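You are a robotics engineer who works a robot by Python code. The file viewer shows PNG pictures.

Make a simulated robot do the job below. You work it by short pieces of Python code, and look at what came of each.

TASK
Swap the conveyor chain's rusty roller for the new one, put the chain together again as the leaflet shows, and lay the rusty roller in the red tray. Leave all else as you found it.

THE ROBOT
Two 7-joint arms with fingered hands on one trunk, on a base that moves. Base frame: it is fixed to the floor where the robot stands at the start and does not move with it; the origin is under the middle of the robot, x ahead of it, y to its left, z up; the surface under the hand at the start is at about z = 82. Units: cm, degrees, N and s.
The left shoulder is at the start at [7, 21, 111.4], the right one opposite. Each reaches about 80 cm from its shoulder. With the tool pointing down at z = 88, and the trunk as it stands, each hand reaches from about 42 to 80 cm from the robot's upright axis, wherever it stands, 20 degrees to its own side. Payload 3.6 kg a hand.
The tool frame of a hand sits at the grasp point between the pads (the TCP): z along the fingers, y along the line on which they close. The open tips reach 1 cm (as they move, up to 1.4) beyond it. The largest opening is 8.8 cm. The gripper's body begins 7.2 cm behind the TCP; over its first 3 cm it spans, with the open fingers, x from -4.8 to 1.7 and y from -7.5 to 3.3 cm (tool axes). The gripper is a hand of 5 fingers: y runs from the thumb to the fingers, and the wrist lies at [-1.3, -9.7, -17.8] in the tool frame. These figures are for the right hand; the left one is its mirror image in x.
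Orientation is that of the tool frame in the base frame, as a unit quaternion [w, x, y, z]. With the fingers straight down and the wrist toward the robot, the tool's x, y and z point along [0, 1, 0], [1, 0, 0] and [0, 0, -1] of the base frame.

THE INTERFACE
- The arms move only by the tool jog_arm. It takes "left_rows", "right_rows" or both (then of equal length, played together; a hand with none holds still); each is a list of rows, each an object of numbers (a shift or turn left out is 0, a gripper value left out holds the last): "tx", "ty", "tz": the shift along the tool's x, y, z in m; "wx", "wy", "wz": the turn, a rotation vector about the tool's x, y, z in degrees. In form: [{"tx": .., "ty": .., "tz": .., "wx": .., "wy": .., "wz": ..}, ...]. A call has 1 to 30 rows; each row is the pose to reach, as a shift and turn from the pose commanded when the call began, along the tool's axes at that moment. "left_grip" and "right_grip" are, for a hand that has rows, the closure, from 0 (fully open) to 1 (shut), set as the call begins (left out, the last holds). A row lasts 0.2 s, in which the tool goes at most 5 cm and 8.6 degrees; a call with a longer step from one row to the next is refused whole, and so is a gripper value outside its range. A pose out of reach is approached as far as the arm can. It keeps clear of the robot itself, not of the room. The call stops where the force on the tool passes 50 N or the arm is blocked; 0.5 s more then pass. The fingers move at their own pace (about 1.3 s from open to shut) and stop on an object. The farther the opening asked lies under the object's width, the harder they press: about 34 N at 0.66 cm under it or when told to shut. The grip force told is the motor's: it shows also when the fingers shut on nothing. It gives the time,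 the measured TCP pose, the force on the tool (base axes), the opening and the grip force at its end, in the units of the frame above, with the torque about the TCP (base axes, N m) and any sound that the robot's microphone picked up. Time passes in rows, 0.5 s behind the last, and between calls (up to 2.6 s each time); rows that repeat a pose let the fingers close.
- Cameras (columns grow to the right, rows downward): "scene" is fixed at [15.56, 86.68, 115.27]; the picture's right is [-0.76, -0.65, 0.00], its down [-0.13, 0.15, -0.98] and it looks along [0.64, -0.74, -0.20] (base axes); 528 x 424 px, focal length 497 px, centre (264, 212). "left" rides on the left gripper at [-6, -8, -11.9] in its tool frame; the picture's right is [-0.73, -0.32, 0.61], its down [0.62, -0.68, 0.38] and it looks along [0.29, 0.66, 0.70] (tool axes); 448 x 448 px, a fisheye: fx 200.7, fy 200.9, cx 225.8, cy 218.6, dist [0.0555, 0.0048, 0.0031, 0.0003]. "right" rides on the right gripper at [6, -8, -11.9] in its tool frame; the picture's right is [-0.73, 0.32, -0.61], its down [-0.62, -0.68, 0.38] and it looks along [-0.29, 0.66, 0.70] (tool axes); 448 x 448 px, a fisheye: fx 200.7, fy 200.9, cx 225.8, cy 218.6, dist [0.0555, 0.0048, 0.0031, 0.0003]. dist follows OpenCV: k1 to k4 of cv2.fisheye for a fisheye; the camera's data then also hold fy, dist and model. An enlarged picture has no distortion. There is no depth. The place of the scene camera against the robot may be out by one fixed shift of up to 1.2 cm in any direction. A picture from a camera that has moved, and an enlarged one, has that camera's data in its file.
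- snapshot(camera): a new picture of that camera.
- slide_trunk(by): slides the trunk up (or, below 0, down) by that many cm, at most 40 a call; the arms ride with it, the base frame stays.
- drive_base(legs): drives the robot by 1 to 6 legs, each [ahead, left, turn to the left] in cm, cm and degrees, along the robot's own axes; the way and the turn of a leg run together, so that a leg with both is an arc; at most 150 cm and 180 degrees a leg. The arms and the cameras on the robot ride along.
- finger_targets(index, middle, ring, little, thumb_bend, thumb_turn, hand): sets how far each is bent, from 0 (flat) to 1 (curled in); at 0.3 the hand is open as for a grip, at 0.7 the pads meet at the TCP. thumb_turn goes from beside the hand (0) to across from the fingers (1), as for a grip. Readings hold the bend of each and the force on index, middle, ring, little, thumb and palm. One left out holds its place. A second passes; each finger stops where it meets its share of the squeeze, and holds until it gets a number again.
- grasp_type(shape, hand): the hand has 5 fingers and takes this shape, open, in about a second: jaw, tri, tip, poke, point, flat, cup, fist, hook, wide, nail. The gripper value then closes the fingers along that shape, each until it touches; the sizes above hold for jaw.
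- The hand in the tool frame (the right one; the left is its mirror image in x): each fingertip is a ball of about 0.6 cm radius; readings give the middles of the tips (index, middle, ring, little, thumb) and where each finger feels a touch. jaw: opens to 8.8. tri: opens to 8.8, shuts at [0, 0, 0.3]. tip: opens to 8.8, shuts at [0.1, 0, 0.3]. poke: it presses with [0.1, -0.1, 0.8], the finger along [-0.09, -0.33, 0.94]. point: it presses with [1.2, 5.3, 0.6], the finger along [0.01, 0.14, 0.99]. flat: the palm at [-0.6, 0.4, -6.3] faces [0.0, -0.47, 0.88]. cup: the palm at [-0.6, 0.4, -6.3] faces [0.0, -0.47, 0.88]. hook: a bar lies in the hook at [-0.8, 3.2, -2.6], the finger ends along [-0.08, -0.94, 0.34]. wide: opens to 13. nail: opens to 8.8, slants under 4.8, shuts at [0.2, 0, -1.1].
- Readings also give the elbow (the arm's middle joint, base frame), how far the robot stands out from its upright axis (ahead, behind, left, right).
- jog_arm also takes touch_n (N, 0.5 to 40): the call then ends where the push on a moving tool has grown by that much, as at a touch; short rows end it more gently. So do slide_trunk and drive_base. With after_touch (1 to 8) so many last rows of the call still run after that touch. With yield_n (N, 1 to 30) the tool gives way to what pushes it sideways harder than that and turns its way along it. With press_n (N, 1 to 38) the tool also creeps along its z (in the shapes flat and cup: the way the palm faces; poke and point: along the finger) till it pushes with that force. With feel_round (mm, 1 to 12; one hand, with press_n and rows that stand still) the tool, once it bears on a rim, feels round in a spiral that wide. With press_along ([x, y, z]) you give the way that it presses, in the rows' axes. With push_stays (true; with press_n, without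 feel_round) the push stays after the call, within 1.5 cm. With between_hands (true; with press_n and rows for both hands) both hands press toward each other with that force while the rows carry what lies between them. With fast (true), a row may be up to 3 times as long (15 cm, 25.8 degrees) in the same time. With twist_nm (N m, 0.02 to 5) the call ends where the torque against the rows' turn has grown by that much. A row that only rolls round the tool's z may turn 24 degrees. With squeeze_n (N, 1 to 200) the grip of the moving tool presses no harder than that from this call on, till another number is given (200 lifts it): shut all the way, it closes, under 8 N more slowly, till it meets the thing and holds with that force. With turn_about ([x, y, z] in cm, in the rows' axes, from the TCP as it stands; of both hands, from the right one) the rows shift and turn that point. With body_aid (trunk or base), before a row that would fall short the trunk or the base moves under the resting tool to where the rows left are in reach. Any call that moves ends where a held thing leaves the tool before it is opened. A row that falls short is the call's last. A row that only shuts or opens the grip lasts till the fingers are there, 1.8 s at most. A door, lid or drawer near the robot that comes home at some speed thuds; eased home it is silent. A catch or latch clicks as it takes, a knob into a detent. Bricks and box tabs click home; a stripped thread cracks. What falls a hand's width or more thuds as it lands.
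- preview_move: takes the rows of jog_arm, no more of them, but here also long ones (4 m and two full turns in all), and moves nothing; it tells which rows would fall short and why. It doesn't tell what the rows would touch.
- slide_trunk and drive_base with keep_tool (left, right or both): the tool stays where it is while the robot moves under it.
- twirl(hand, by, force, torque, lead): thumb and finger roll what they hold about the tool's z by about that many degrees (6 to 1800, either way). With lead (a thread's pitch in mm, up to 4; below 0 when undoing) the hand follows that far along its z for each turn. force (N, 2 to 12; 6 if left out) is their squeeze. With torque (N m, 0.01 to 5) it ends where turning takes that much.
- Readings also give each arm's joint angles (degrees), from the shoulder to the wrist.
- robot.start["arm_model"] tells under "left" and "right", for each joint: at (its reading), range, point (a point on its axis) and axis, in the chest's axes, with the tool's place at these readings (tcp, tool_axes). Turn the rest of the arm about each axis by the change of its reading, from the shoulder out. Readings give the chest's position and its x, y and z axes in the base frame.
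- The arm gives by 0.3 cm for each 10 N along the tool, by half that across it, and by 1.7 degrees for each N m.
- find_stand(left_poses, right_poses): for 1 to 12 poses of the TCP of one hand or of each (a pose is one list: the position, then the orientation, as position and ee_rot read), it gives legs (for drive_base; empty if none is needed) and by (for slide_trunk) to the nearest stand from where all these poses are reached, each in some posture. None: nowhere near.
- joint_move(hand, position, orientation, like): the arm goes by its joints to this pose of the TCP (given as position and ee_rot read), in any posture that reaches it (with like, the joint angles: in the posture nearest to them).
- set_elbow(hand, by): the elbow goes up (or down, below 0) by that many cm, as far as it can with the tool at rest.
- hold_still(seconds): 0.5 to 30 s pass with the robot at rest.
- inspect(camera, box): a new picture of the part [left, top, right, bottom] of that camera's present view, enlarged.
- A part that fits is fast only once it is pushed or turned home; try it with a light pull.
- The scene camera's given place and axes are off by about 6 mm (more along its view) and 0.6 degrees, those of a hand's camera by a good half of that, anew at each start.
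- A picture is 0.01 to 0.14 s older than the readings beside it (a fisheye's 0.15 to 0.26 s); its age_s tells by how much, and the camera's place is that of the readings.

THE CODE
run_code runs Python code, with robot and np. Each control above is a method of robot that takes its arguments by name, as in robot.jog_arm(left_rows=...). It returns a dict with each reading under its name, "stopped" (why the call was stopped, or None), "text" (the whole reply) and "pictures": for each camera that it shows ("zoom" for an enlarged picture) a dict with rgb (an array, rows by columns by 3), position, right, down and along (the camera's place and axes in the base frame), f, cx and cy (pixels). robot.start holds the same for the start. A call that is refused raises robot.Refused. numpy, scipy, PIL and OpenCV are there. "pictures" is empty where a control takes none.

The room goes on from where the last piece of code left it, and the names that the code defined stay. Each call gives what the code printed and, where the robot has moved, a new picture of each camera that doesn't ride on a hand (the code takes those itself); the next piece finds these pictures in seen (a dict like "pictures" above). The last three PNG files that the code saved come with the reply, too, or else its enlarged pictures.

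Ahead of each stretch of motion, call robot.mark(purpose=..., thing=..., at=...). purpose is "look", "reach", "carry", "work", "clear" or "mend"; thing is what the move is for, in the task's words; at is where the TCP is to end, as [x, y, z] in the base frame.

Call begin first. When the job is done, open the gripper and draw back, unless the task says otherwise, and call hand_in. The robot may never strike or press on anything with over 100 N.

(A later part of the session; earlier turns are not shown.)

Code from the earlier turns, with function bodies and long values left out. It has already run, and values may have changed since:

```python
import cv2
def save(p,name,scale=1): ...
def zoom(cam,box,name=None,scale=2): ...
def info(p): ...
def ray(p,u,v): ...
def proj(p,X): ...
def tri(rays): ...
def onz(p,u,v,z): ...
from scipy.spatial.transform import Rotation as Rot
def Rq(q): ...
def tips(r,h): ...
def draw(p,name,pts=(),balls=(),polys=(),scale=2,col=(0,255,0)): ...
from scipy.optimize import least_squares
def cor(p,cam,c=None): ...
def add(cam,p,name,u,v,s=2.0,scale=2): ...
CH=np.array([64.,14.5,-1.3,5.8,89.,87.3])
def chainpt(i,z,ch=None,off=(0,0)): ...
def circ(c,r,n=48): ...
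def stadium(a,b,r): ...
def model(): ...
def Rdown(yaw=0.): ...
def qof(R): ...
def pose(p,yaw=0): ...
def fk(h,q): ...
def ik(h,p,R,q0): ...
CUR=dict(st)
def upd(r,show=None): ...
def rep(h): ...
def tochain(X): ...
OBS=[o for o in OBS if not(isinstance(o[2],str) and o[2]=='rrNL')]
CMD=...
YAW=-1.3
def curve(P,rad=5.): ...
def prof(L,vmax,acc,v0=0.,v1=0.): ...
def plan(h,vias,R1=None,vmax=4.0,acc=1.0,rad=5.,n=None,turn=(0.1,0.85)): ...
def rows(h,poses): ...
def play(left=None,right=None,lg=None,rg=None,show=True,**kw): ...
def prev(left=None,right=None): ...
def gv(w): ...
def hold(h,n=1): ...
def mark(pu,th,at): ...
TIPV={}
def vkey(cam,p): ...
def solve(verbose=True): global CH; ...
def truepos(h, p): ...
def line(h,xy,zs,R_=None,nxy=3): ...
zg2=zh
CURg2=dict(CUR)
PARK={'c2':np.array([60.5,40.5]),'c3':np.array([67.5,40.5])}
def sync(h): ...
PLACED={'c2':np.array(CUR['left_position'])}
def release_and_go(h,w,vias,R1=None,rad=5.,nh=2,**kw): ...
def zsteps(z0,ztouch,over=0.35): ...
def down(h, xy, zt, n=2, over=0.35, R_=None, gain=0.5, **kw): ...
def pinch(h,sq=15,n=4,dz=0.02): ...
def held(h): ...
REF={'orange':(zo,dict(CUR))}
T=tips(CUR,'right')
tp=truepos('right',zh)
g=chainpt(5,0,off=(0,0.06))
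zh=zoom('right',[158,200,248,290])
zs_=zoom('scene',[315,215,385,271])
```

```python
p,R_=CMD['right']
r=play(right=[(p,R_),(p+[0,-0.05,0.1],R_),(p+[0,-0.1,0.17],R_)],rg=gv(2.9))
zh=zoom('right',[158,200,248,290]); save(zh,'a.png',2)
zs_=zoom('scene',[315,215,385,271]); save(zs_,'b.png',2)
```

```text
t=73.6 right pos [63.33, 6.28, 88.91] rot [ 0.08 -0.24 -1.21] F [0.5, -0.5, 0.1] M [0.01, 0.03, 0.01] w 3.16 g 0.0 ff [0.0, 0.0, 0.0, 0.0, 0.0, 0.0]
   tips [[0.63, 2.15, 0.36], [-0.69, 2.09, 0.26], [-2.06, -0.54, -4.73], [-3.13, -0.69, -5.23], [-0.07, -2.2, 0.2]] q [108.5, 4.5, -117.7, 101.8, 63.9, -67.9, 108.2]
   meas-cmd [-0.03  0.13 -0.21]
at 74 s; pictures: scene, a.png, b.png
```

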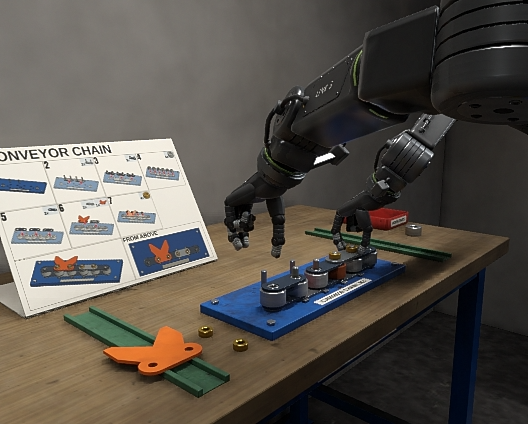

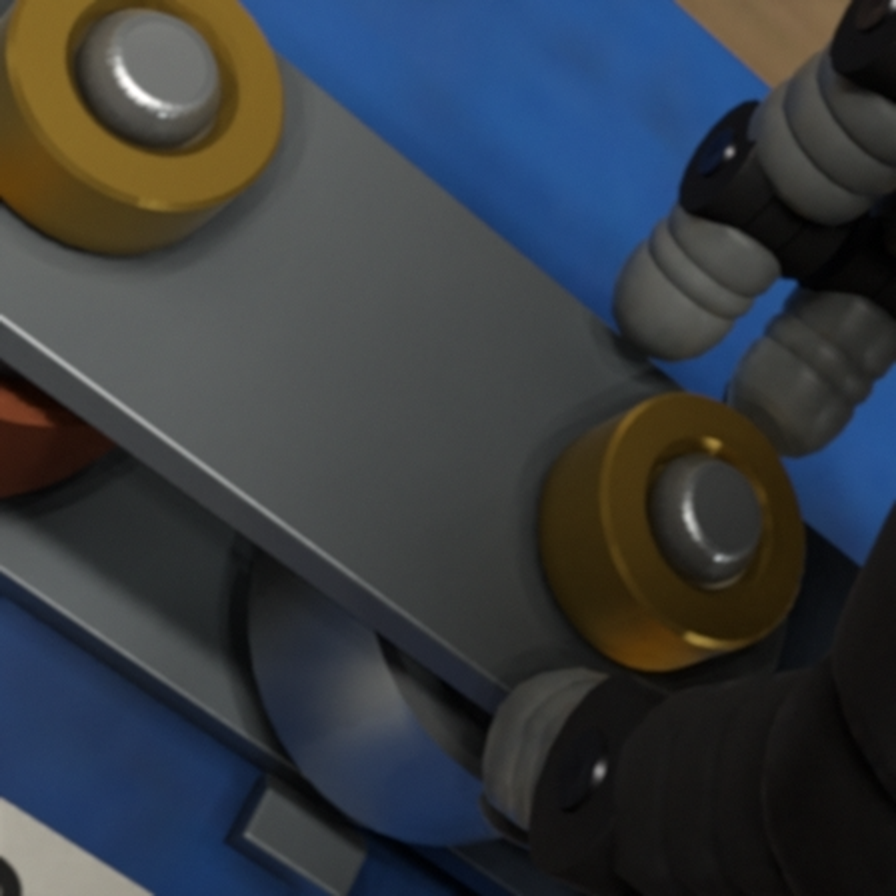

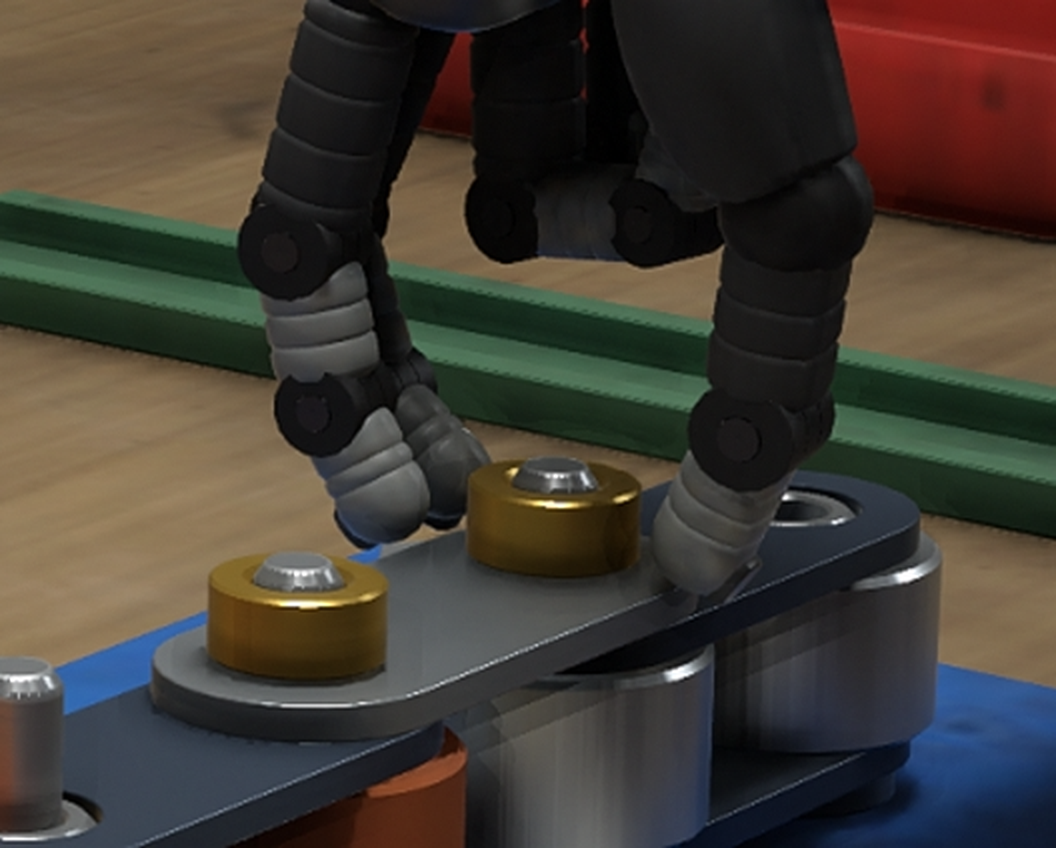

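```python
def locate(h,p,obs,cur=None,sz=0.3):
    # obs: list of (X,u,v) in shown pixels; returns the shift of the true hand from the reading
    c=cor(p,h)
    def f(d): return np.concatenate([(proj(c,np.array(X)-d)*2-[u,v])/3 for X,u,v in obs]+[d/np.array([.5,.5,sz])])
    s=least_squares(f,np.zeros(3)); return s.x,np.round(s.fun[:-3],1)
P4,P5=chainpt(4,CH[4]),chainpt(5,CH[4])
d,e=locate('right',zh,[(P5,727,514),(P4,163,65)]); print(np.array(CUR['right_position'])+d,e)
z2,c2=REF['c5']; d,e=locate('right',z2,[(P5,722,532),(P4,162,84)]); print(np.array(c2['right_position'])+d,e)
z2,c2=zg2,CURg2; d,e=locate('left',z2,[(chainpt(2,CH[4]),270,500),(chainpt(3,CH[4]),846,45)]); print('left c2',np.array(c2['left_position'])+d,e)
print(chainpt(5,0),chainpt(2,0),CMD['right'][0])
```

```text
[63.34892444  6.40168417 88.77561787] [-0.2  0.1  0.1 -0.1]
[63.38554441  6.29437644 88.86761666] [ 0.3 -0.4 -0.3  0.3]
left c2 [63.4311366  23.53385653 89.2482368 ] [ 0.1  0.4 -0.1 -0.4]
[63.36064437  6.19320086  0.        ] [63.72589187 23.55931773  0.        ] [63.36190602  6.15318759 89.12      ]
at 74 s; pictures: none, as the robot has not moved
```

```python
d,e=locate('right',zh,[(P5,727,514),(P4,163,65)],sz=0.01); tp=np.array(CUR['right_position'])+d; print(tp,e)
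p,R_=CMD['right']; dy=np.clip(chainpt(5,0)[1]-tp[1],-0.15,0.15); print(dy)
r=play(right=[(p+[0,dy,0.1],R_)]*2,show=True)
r=pinch('right',28,n=4,dz=0)
zh=zoom('right',[158,200,248,290]); save(zh,'a.png',2); REF['c5']=(zh,dict(CUR))
zs_=zoom('scene',[315,215,385,271]); save(zs_,'b.png',2)
```

```text
[63.260649    6.43607149 88.9072629 ] [-1.4 -0.6  0.9  0.8]
-0.15
t=74.0 right pos [63.24, 6.12, 88.92] rot [-0.08 -0.08 -1.3 ] F [0.8, 0.7, -0.8] M [0.02, 0.0, 0.0] w 3.16 g 0.1 ff [0.0, 0.0, 0.0, 0.1, 0.0, 0.1]
   tips [[0.63, 2.15, 0.36], [-0.69, 2.09, 0.26], [-2.06, -0.54, -4.73], [-3.13, -0.69, -5.23], [-0.07, -2.2, 0.2]] q [108.6, 4.8, -117.7, 102.0, 63.9, -67.9, 108.2]
   meas-cmd [-0.12  0.12 -0.3 ]
t=76.2 right pos [63.25, 5.82, 88.98] rot [-0.08 -0.24 -1.62] F [-3.4, -5.9, 0.3] M [0.05, -0.09, -0.08] w 0.63 g 28.2 ff [19.9, 11.5, 0.1, 0.0, 21.0, 0.1]
   tips [[1.38, 1.18, 0.32], [-0.84, -0.14, -0.25], [-2.13, -0.54, -5.39], [-3.02, -0.58, -5.79], [-0.23, -0.85, 0.06]] q [108.6, 4.9, -117.8, 102.2, 63.8, -68.1, 108.5]
   meas-cmd [-0.11 -0.18 -0.24]
at 76 s; pictures: scene, a.png, b.png
```

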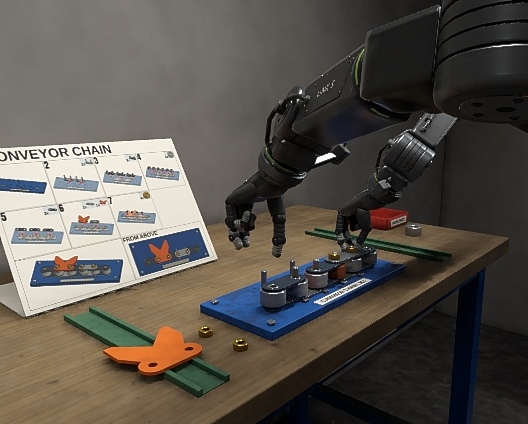

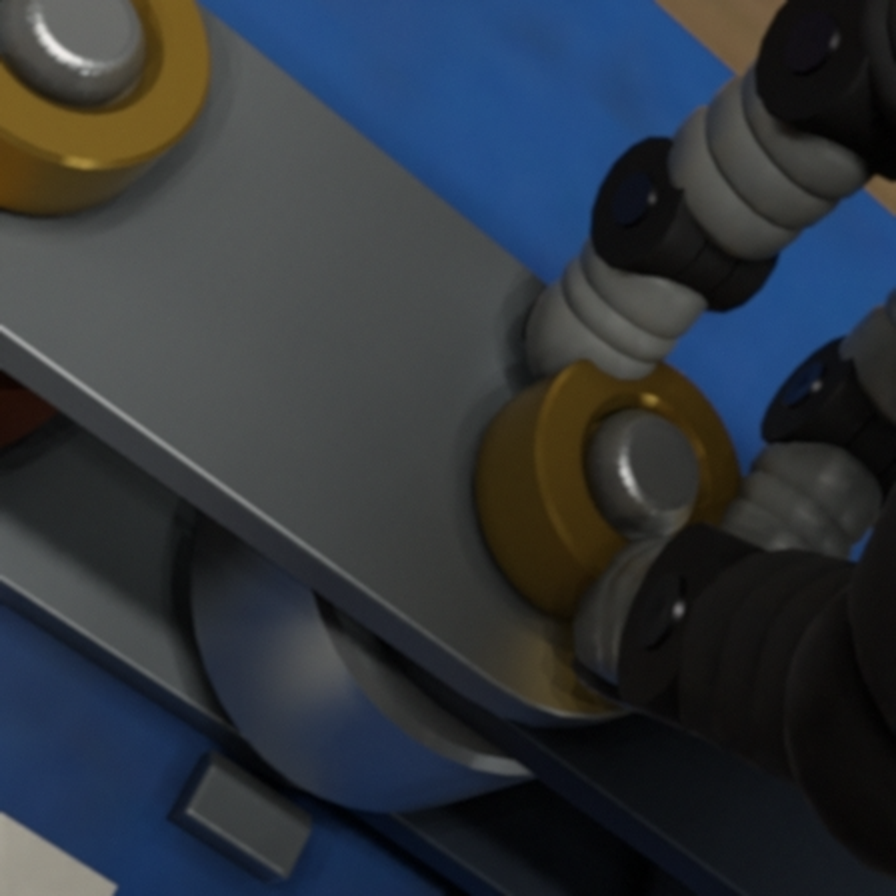

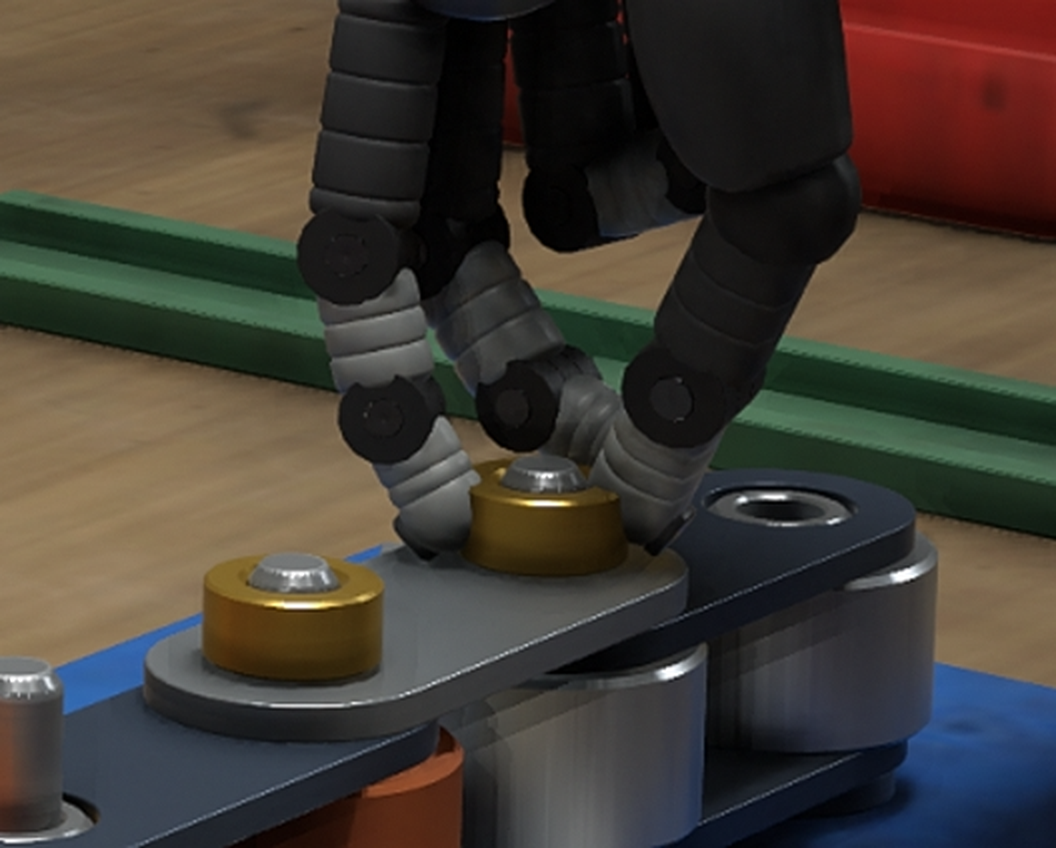

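```python
p,R_=CMD['right']
r=play(right=[(p,R_)]*2+[(p+[0.05,0.12,0],R_)]*3,rg=gv(3.0))
zh=zoom('right',[158,200,248,290]); draw(cor(zh,'right'),'a.png',pts=[chainpt(5,CH[4]),chainpt(4,CH[4])],polys=[circ(np.array(CUR['right_position'])*[1,1,0]+[0,0,89.06],1.09)])
zs_=zoom('scene',[315,215,385,271]); save(zs_,'b.png',2)
```

```text
t=78.6 right pos [63.33, 6.28, 88.98] rot [-0.16 -0.16 -1.05] F [-0.3, -0.2, 0.1] M [-0.01, 0.03, -0.01] w 3.09 g 0.1 ff [0.0, 0.0, 0.1, 0.0, 0.0, 0.1]
   tips [[0.62, 2.09, 0.27], [-0.67, 2.06, 0.28], [-2.13, -0.59, -4.7], [-3.01, -0.72, -5.22], [0.03, -2.22, 0.19]] q [108.5, 4.6, -117.5, 101.7, 64.0, -68.0, 107.7]
   meas-cmd [-0.08  0.16 -0.24]
at 79 s; pictures: scene, a.png, b.png
```

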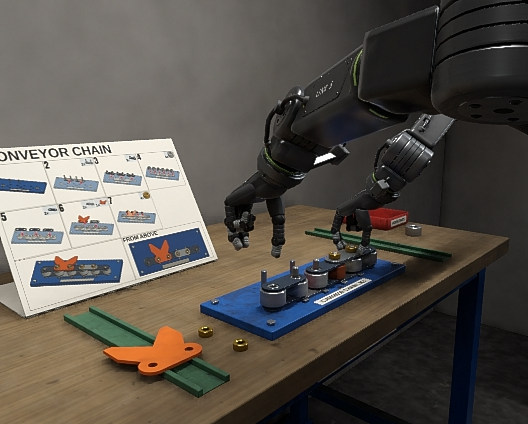

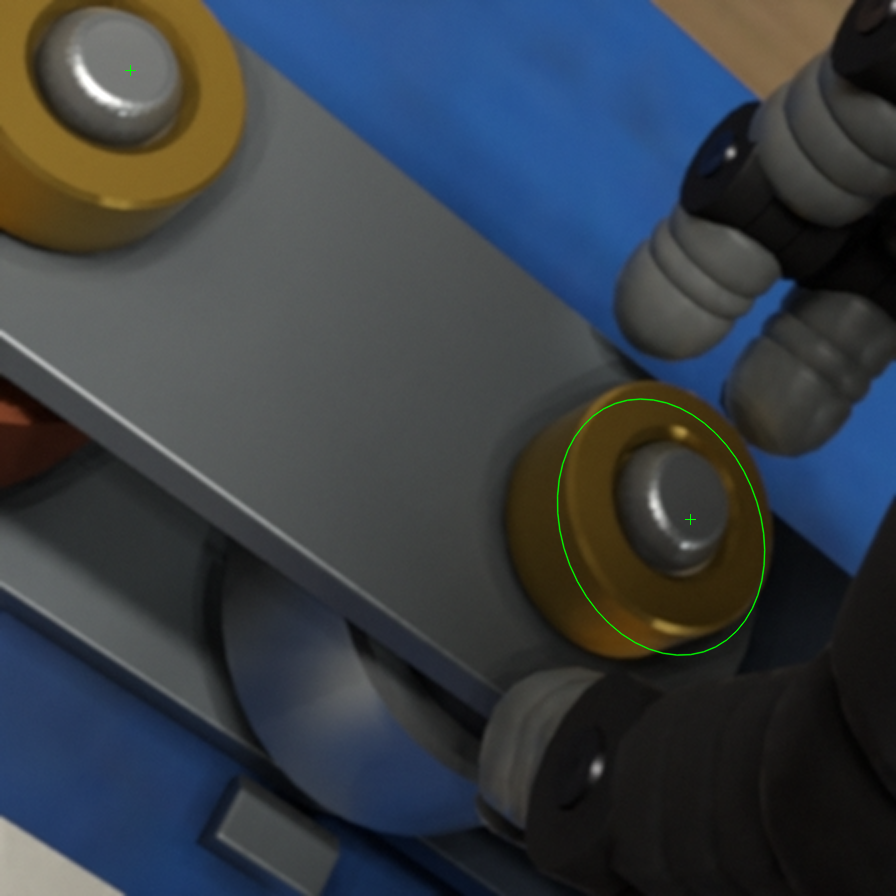

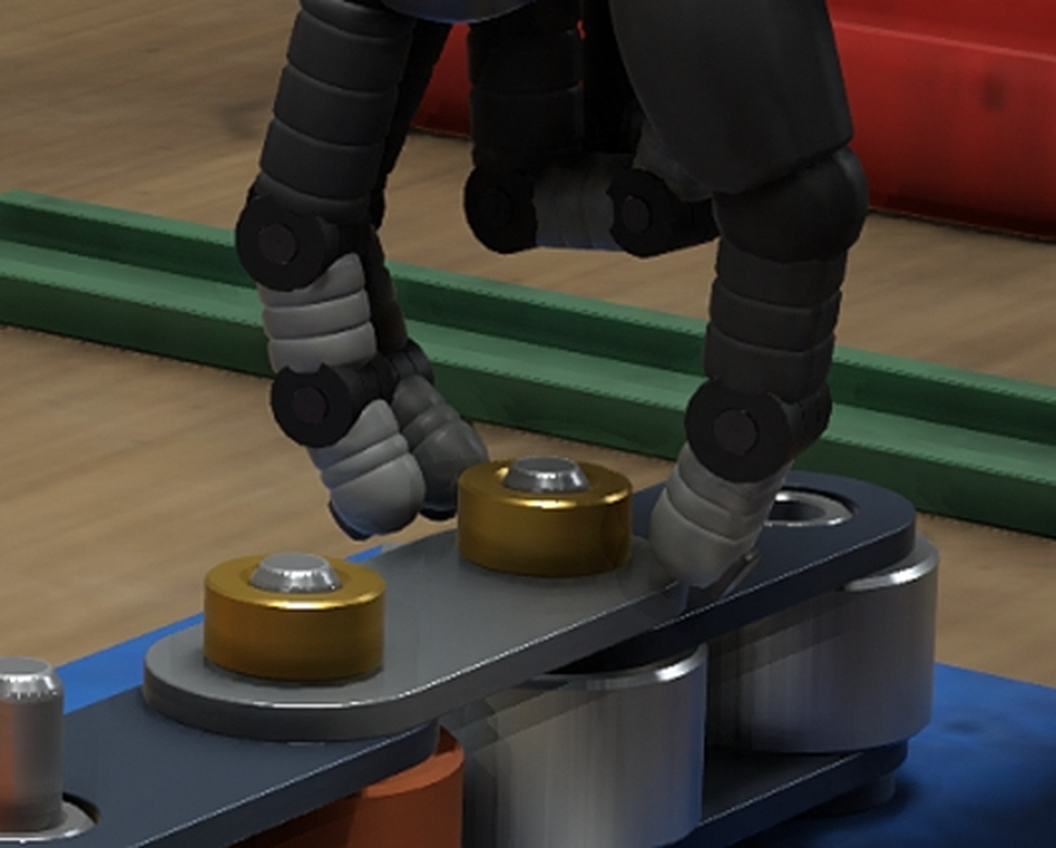

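```python
p,R_=CMD['right']
r=play(right=[(p+[0.08,0,0],R_)]*5,rg=1,squeeze_n=18)
zh=zoom('right',[158,200,248,290]); save(zh,'a.png',2); REF['c5']=(zh,dict(CUR))
zs_=zoom('scene',[315,215,385,271]); save(zs_,'b.png',2)
```

```text
t=80.6 right pos [63.53, 6.1, 89.02] rot [-0.16 -0.16 -1.05] F [-0.6, 1.0, 0.3] M [-0.01, 0.0, -0.02] w 1.52 g 12.5 ff [5.3, 5.7, 0.0, 0.0, 11.3, 0.1]
   tips [[0.72, 1.17, 0.27], [-0.88, 1.17, 0.36], [-2.11, -0.65, -5.27], [-3.01, -0.62, -5.6], [0.08, -1.47, 0.2]] q [108.5, 4.7, -117.5, 101.6, 63.9, -67.9, 107.6]
   meas-cmd [ 0.04 -0.02 -0.2 ]
at 81 s; pictures: scene, a.png, b.png
```

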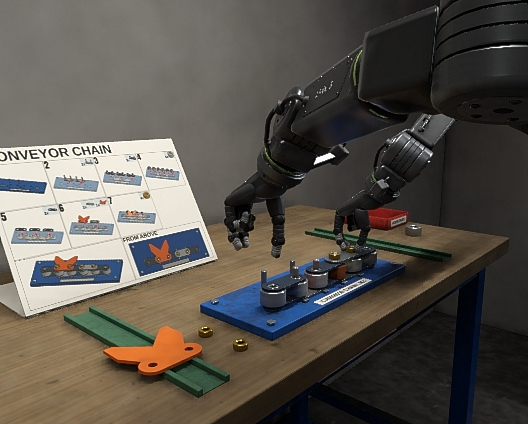

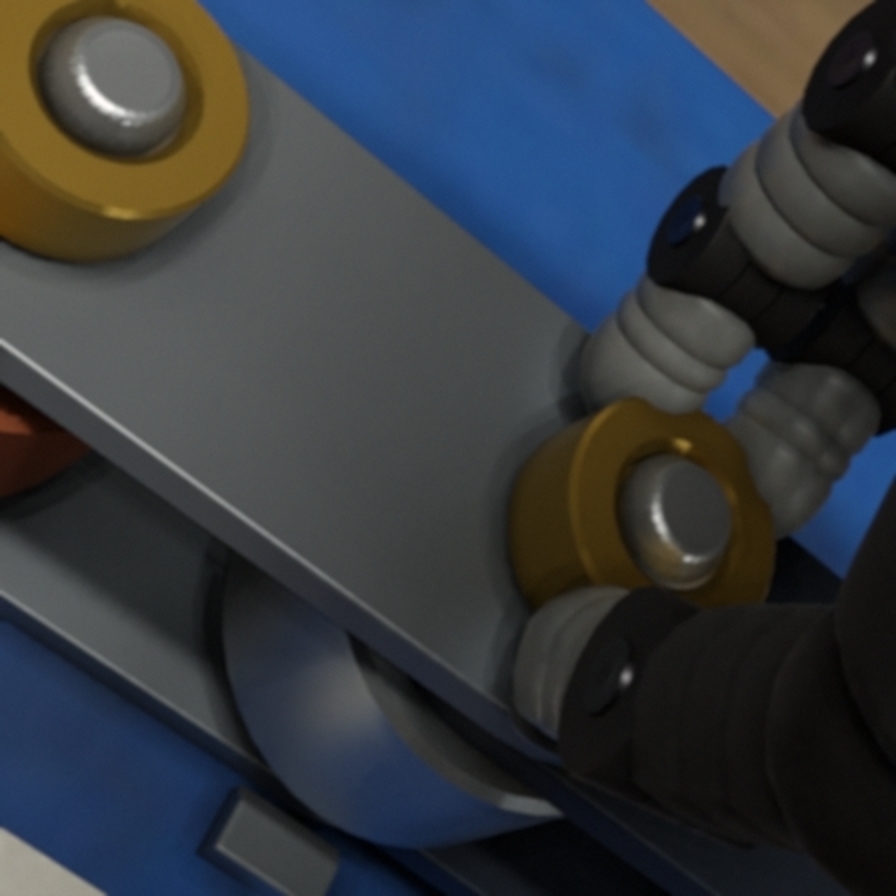

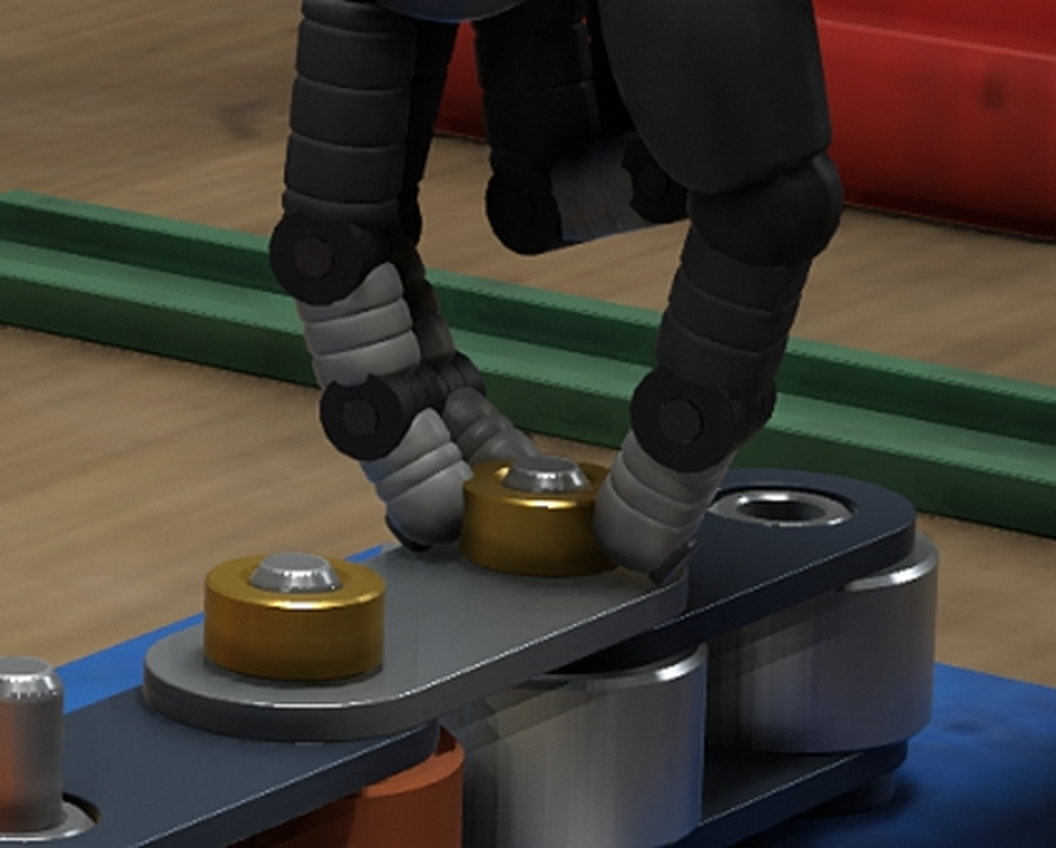

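```python
mark('work','brass collar of the chain',chainpt(5,89.5))
p,R_=CMD['right']
r=play(right=[(p+[0,0,d],R_) for d in (0.08,0.16,0.24,0.32,0.4)],touch_n=14)
zh=zoom('right',[158,200,248,290]); save(zh,'a.png',2)
zs_=zoom('scene',[315,215,385,271]); save(zs_,'b.png',2)
```

```text
t=81.9 right pos [63.48, 6.13, 89.11] rot [-0.24 -0.08 -1.05] F [0.0, 0.8, -6.6] M [0.0, -0.01, 0.03] w 1.3 g 17.9 ff [8.3, 7.3, 0.0, 0.1, 13.5, 0.1]
   tips [[0.8, 1.15, 0.34], [-0.69, 1.16, 0.22], [-2.18, -0.35, -5.45], [-3.11, -0.42, -5.91], [-0.2, -1.38, 0.18]] q [108.7, 4.9, -117.4, 101.8, 64.1, -68.0, 107.5]
   meas-cmd [-0.01  0.01 -0.51]
at 82 s; pictures: scene, a.png, b.png
```

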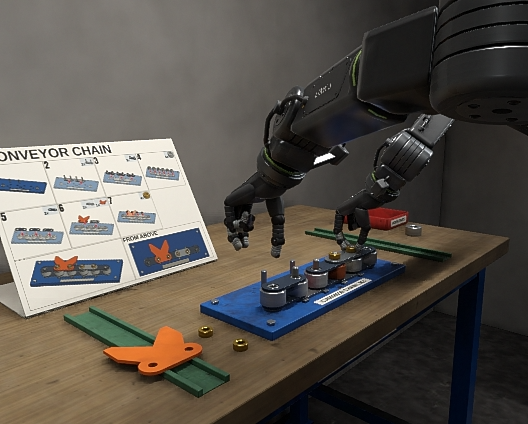

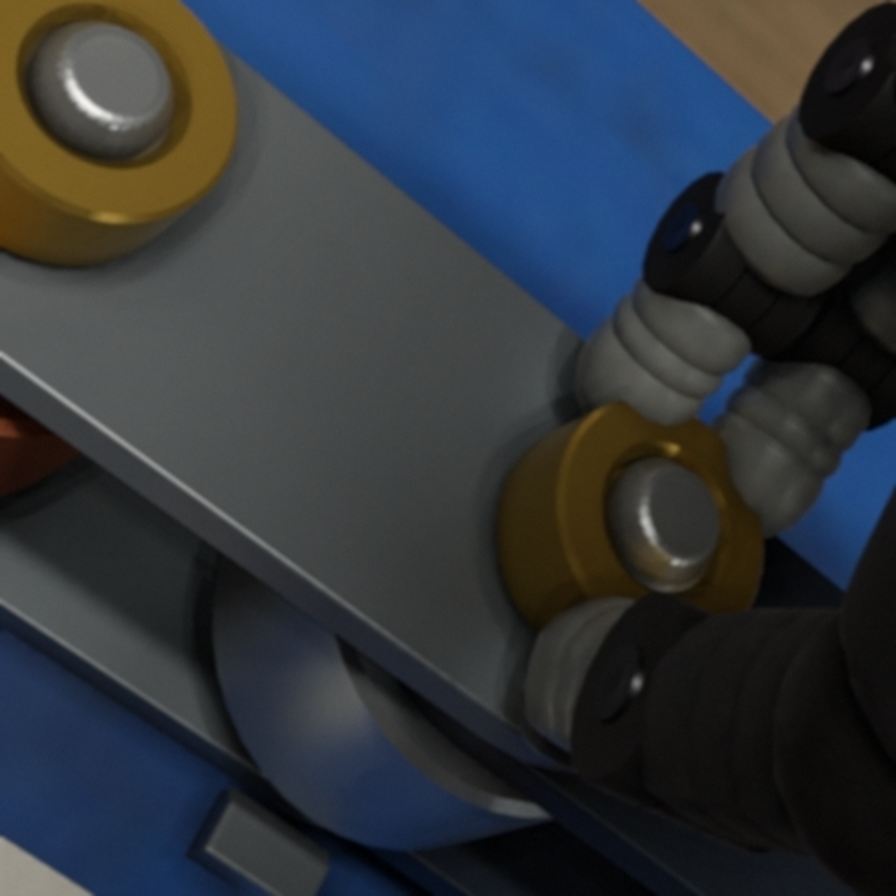

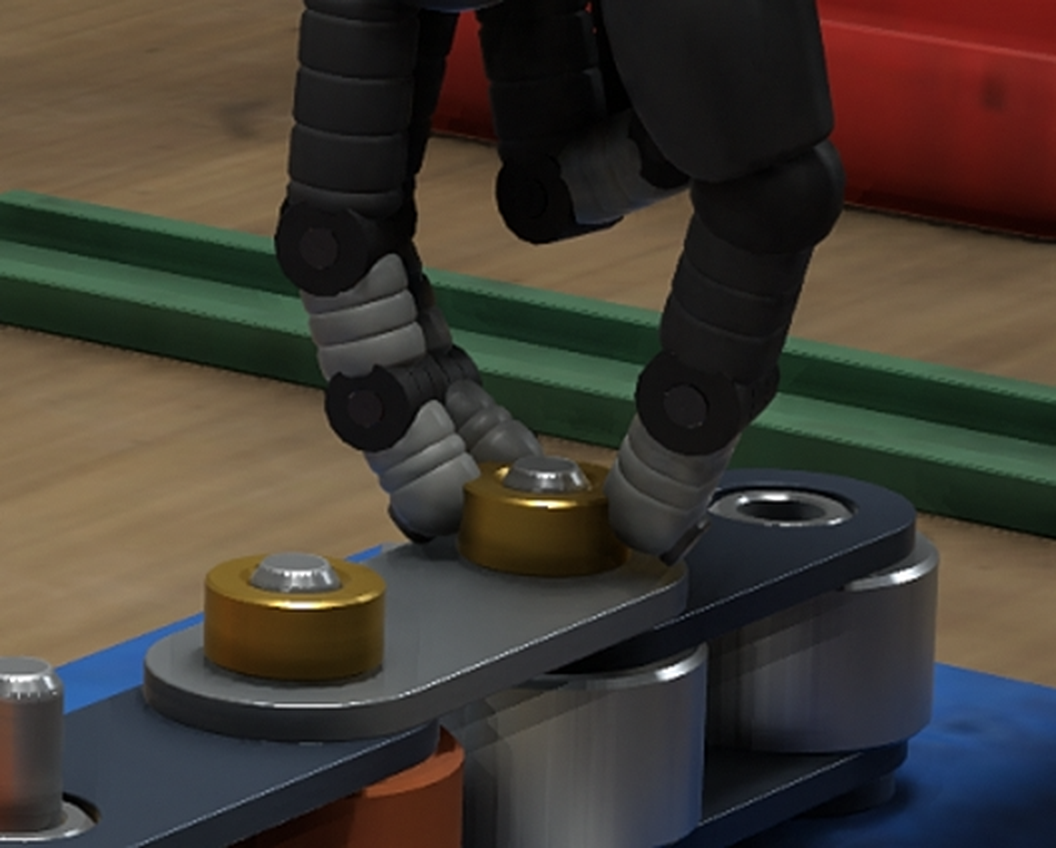

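```python
p,R_=CMD['right']
r=play(right=[(p+[0,0,d],R_) for d in (0.08,0.16,0.24,0.32)],touch_n=14)
zh=zoom('right',[158,200,248,290]); save(zh,'a.png',2)
zs_=zoom('scene',[315,215,385,271]); save(zs_,'b.png',2)
```

```text
t=83.3 right pos [63.43, 6.14, 89.68] rot [-0.16 -0.16 -1.05] F [-2.1, -2.7, -0.7] M [0.0, -0.01, -0.02] w 1.37 g 17.9 ff [8.4, 6.0, 0.0, 0.1, 15.4, 0.0]
   tips [[0.8, 1.15, 0.34], [-0.81, 1.05, 0.15], [-2.18, -0.35, -5.45], [-3.11, -0.42, -5.91], [-0.02, -1.43, 0.16]] q [109.1, 5.0, -116.9, 101.7, 64.7, -68.3, 106.9]
   meas-cmd [-0.06  0.02 -0.26]
at 83 s; pictures: scene, a.png, b.png
```

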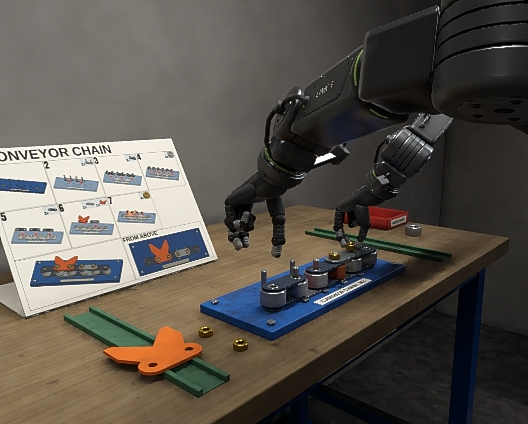

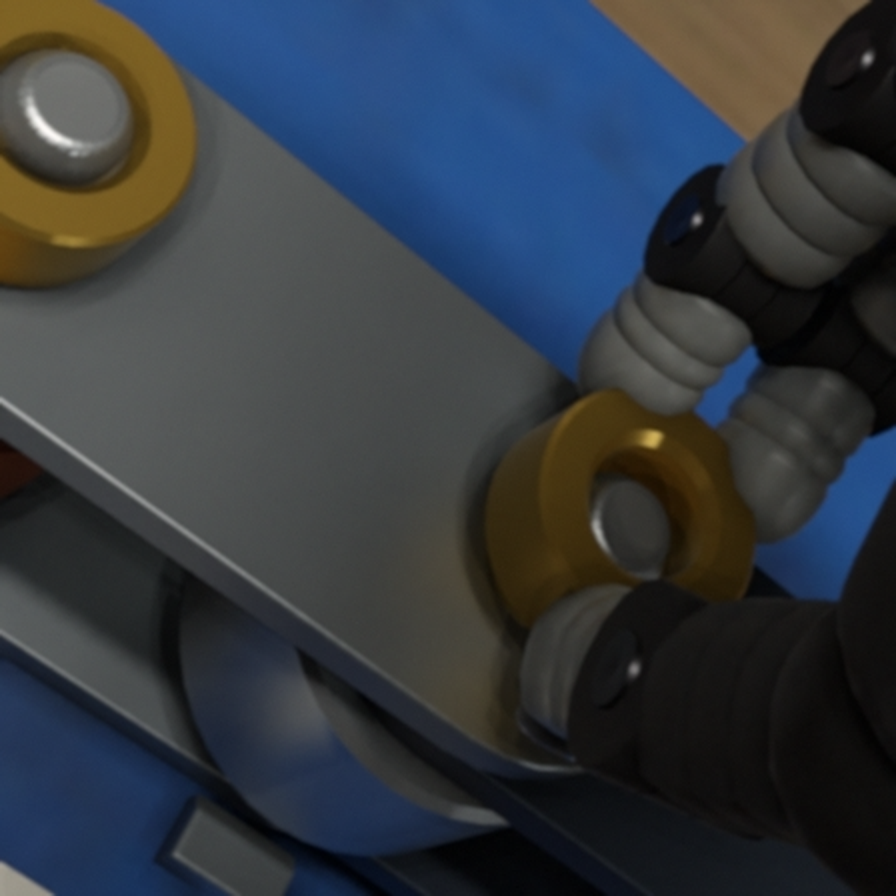

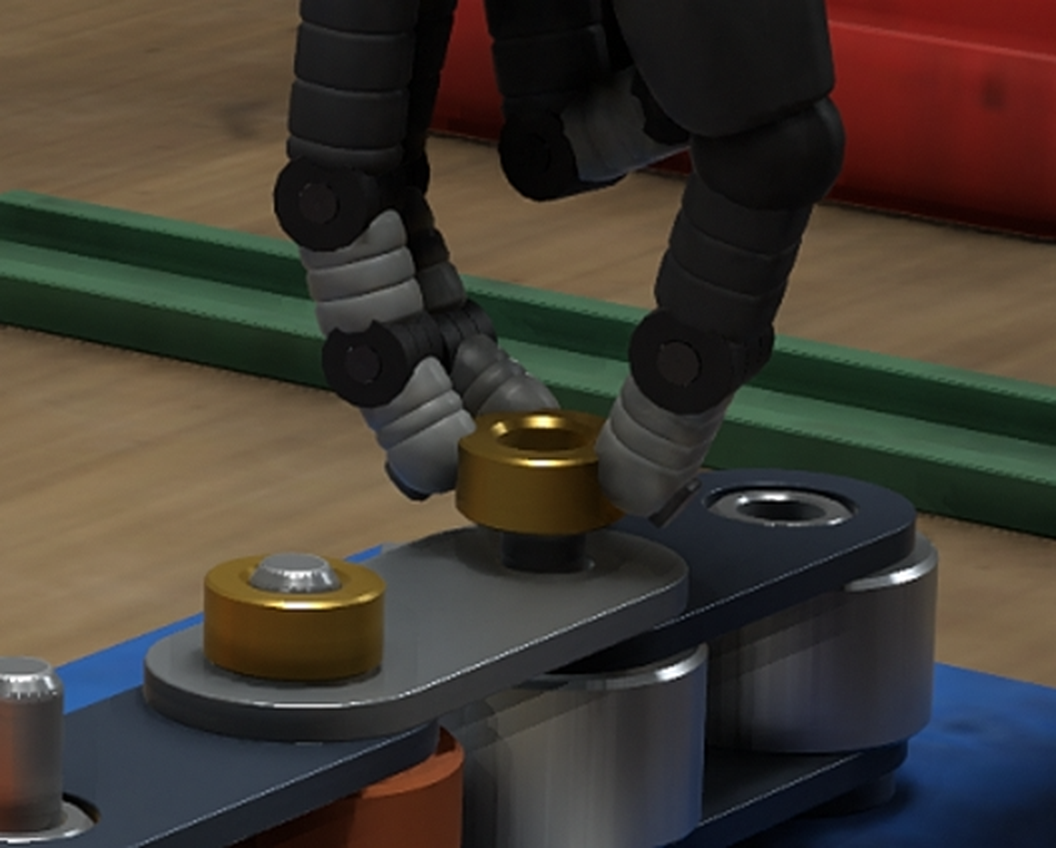

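```python
CMD['right'][0][2]-=0.15
p,R_=CMD['right']; t=PARK['c5']
mark('carry','brass collar of the chain',[*t,83.0])
pl=[(p+[0,0,d],R_) for d in (0.3,0.8)]
sv=CMD['right']; CMD['right']=[pl[-1][0],R_]; pl+=plan('right',[[p[0],p[1],93.5],[t[0],t[1],92.5],[t[0],t[1],83.9]],Rdown(YAW),rad=[(2.5,4),(6,6)]); CMD['right']=sv
r=play(right=pl)
if held('right'): r=down('right',t,83.0,gain=0)
zh=zoom('right',[158,200,248,290]); save(zh,'a.png',2)
save(robot.snapshot(camera='right')['pictures']['right'],'b.png',2)
```

```text
t=86.3 right pos [59.92, -10.99, 83.93] rot [-0.16 -0.16 -1.05] F [0.1, -0.5, 0.2] M [0.04, 0.02, 0.05] w 1.29 g 12.1 ff [7.0, 4.2, 0.1, 0.0, 9.9, 0.0]
   tips [[0.84, 1.23, 0.32], [-0.72, 1.05, 0.23], [-2.18, -0.35, -5.45], [-3.11, -0.42, -5.91], [-0.02, -1.43, 0.16]] q [107.1, 34.4, -129.5, 125.9, 42.1, -64.7, 110.1]
   meas-cmd [-0.08  0.01  0.03]
STOPPED: stopped in row 7 (right hand): the force on the tool changed by as much as was asked; the commanded pose now lies on the row's line, as far along as the tool got
  resync right wanted [ 60.   -11.    82.55]
t=88.2 right pos [60.08, -11.01, 83.07] rot [-0.16 -0.16 -1.05] F [-0.1, 1.0, 1.4] M [-0.02, -0.01, 0.02] w 1.33 g 14.5 ff [9.5, 4.7, 0.0, 0.0, 12.7, 0.0]
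   tips [[0.59, 1.31, 0.41], [-0.75, 0.99, 0.38], [-2.18, -0.35, -5.45], [-3.11, -0.42, -5.91], [0.12, -1.44, 0.18]] q [103.6, 35.4, -127.2, 125.2, 40.5, -66.1, 108.8]
   meas-cmd [ 0.08 -0.01  0.  ]
at 88 s; pictures: scene, a.png, b.png
```

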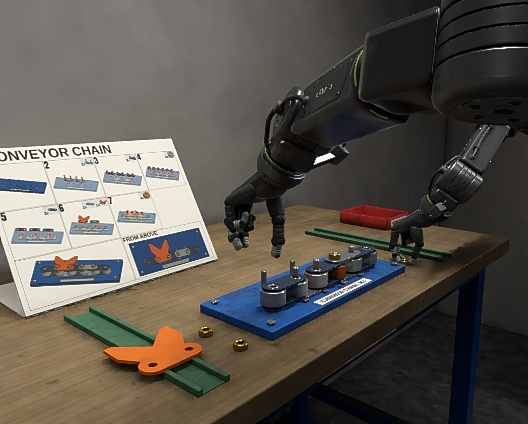

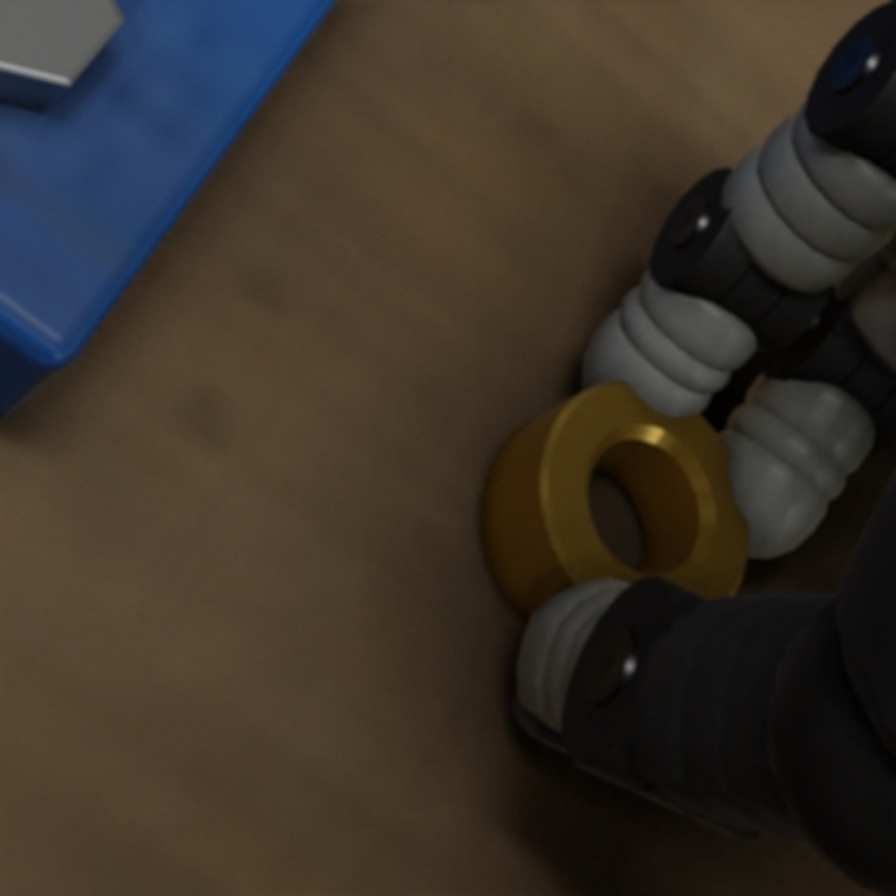

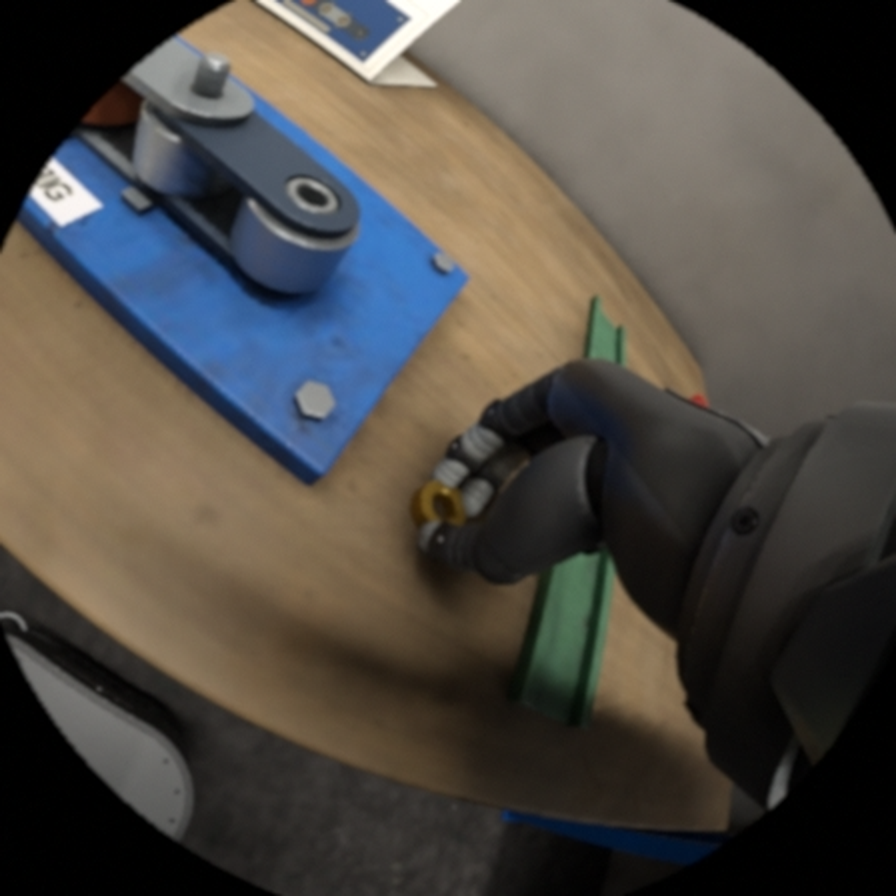

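```python
from scipy import ndimage as ndi
def gradimg(p,s=1.0):
    lab=cv2.cvtColor(p['rgb'],cv2.COLOR_RGB2LAB).astype(np.float32)
    lab=cv2.GaussianBlur(lab,(0,0),s)
    return cv2.Sobel(lab,cv2.CV_32F,1,0,ksize=3)/8,cv2.Sobel(lab,cv2.CV_32F,0,1,ksize=3)/8
def escore(c,G,curves,cap=6.):
    tot=0;n=0
    for cv_ in curves:
        uv=proj(c,cv_)-0.5; tg=np.gradient(uv,axis=0); tg/=np.linalg.norm(tg,axis=1)[:,None]+1e-9
        mx=uv[:,0].astype(np.float32)[None]; my=uv[:,1].astype(np.float32)[None]
        gx=cv2.remap(G[0],mx,my,cv2.INTER_LINEAR)[0]; gy=cv2.remap(G[1],mx,my,cv2.INTER_LINEAR)[0]
        gn=np.linalg.norm(-gx*tg[:,1:]+gy*tg[:,:1],axis=1); gt=np.linalg.norm(gx*tg[:,:1]+gy*tg[:,1:],axis=1)
        g=np.maximum(gn-gt,0); tot+=(g/(g+cap)).sum(); n+=len(g)
    return tot/n
from scipy.optimize import minimize
def fitshift(c,curves,rng=0.5,yaw=False,ctr=None,s=1.0):
    G=gradimg(c,s); G2=gradimg(c,2.0)
    def tf(x):
        if not yaw: return [cv_+[x[0],x[1],0] for cv_ in curves]
        Rz=Rot.from_euler('z',x[2]*10,degrees=True).as_matrix(); return [(cv_-ctr)@Rz.T+ctr+[x[0],x[1],0] for cv_ in curves]
    gr=np.arange(-rng,rng+1e-6,0.04); best=max(((escore(c,G2,tf([a,b,0])),a,b) for a in gr for b in gr))
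    x0=np.array([best[1],best[2]]+([0.] if yaw else []))
    o=minimize(lambda x:-escore(c,G,tf(x)),x0,method='Nelder-Mead',options=dict(initial_simplex=np.vstack([x0,x0+0.03*np.eye(len(x0))]),xatol=0.002,fatol=1e-4))
    x=o.x.copy(); cs=tf(x)
    if yaw: x[2]*=10
    return x,-o.fun,cs
def collarcurves(c0): return [circ(c0,1.05,72),circ(c0,0.70,60)]
ZC=89.08
for nm,(pp,cu),h,i in (('c5',REF['c5'],'right',5),('c2',(zg2,CURg2),'left',2)):
    c=cor(pp,h); x,sc,cs=fitshift(c,collarcurves(chainpt(i,ZC))); print(nm,x.round(2),round(sc,2),'collar-TCP',(chainpt(i,0)[:2]+x-cu[h+'_position'][:2]).round(2),cu[h+'_position'])
    draw(c,'b.png' if h=='right' else 'c.png',polys=cs)
PLACED['c5']=np.array(CUR['right_position'])
p=CMD['right'][0]; t=chainpt(4,90.9,off=(0.0,0.1))
mark('reach','brass collar of the chain',chainpt(4,89.05))
r=release_and_go('right',3.4,[[p[0],p[1],94],[t[0],t[1],94.5],t],Rdown(YAW),rad=[(7,6),(5,3.2)])
zh=zoom('right',[153,195,243,285]); c=cor(zh,'right'); x,sc,cs=fitshift(c,collarcurves(chainpt(4,ZC))); draw(c,'a.png',polys=cs)
print(x.round(2),sc,'collar-TCP',(chainpt(4,0)[:2]+x-CUR['right_position'][:2]).round(2))
```

```text
c5 [0.04 0.12] 0.26 collar-TCP [-0.13  0.21] [63.53, 6.1, 89.02]
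c2 [ 0.05 -0.02] 0.29 collar-TCP [ 0.15 -0.1 ] [63.62, 23.64, 89.02]
t=92.8 right pos [63.41, 12.2, 90.88] rot [-0.24 -0.08 -1.05] F [-0.4, 0.3, 0.0] M [-0.05, 0.01, -0.03] w 3.46 g 0.0 ff [0.0, 0.1, 0.0, 0.1, 0.0, 0.0]
   tips [[0.69, 2.24, 0.24], [-0.8, 2.36, 0.37], [-2.09, -0.57, -4.63], [-3.0, -0.76, -5.2], [-0.02, -2.35, 0.29]] q [102.1, -2.7, -107.4, 90.8, 63.9, -76.4, 101.4]
   meas-cmd [-0.07  0.12 -0.02]
[0.05 0.16] 0.316254770729063 collar-TCP [ 0.12 -0.06]
at 93 s; pictures: scene, b.png, c.png, a.png
```

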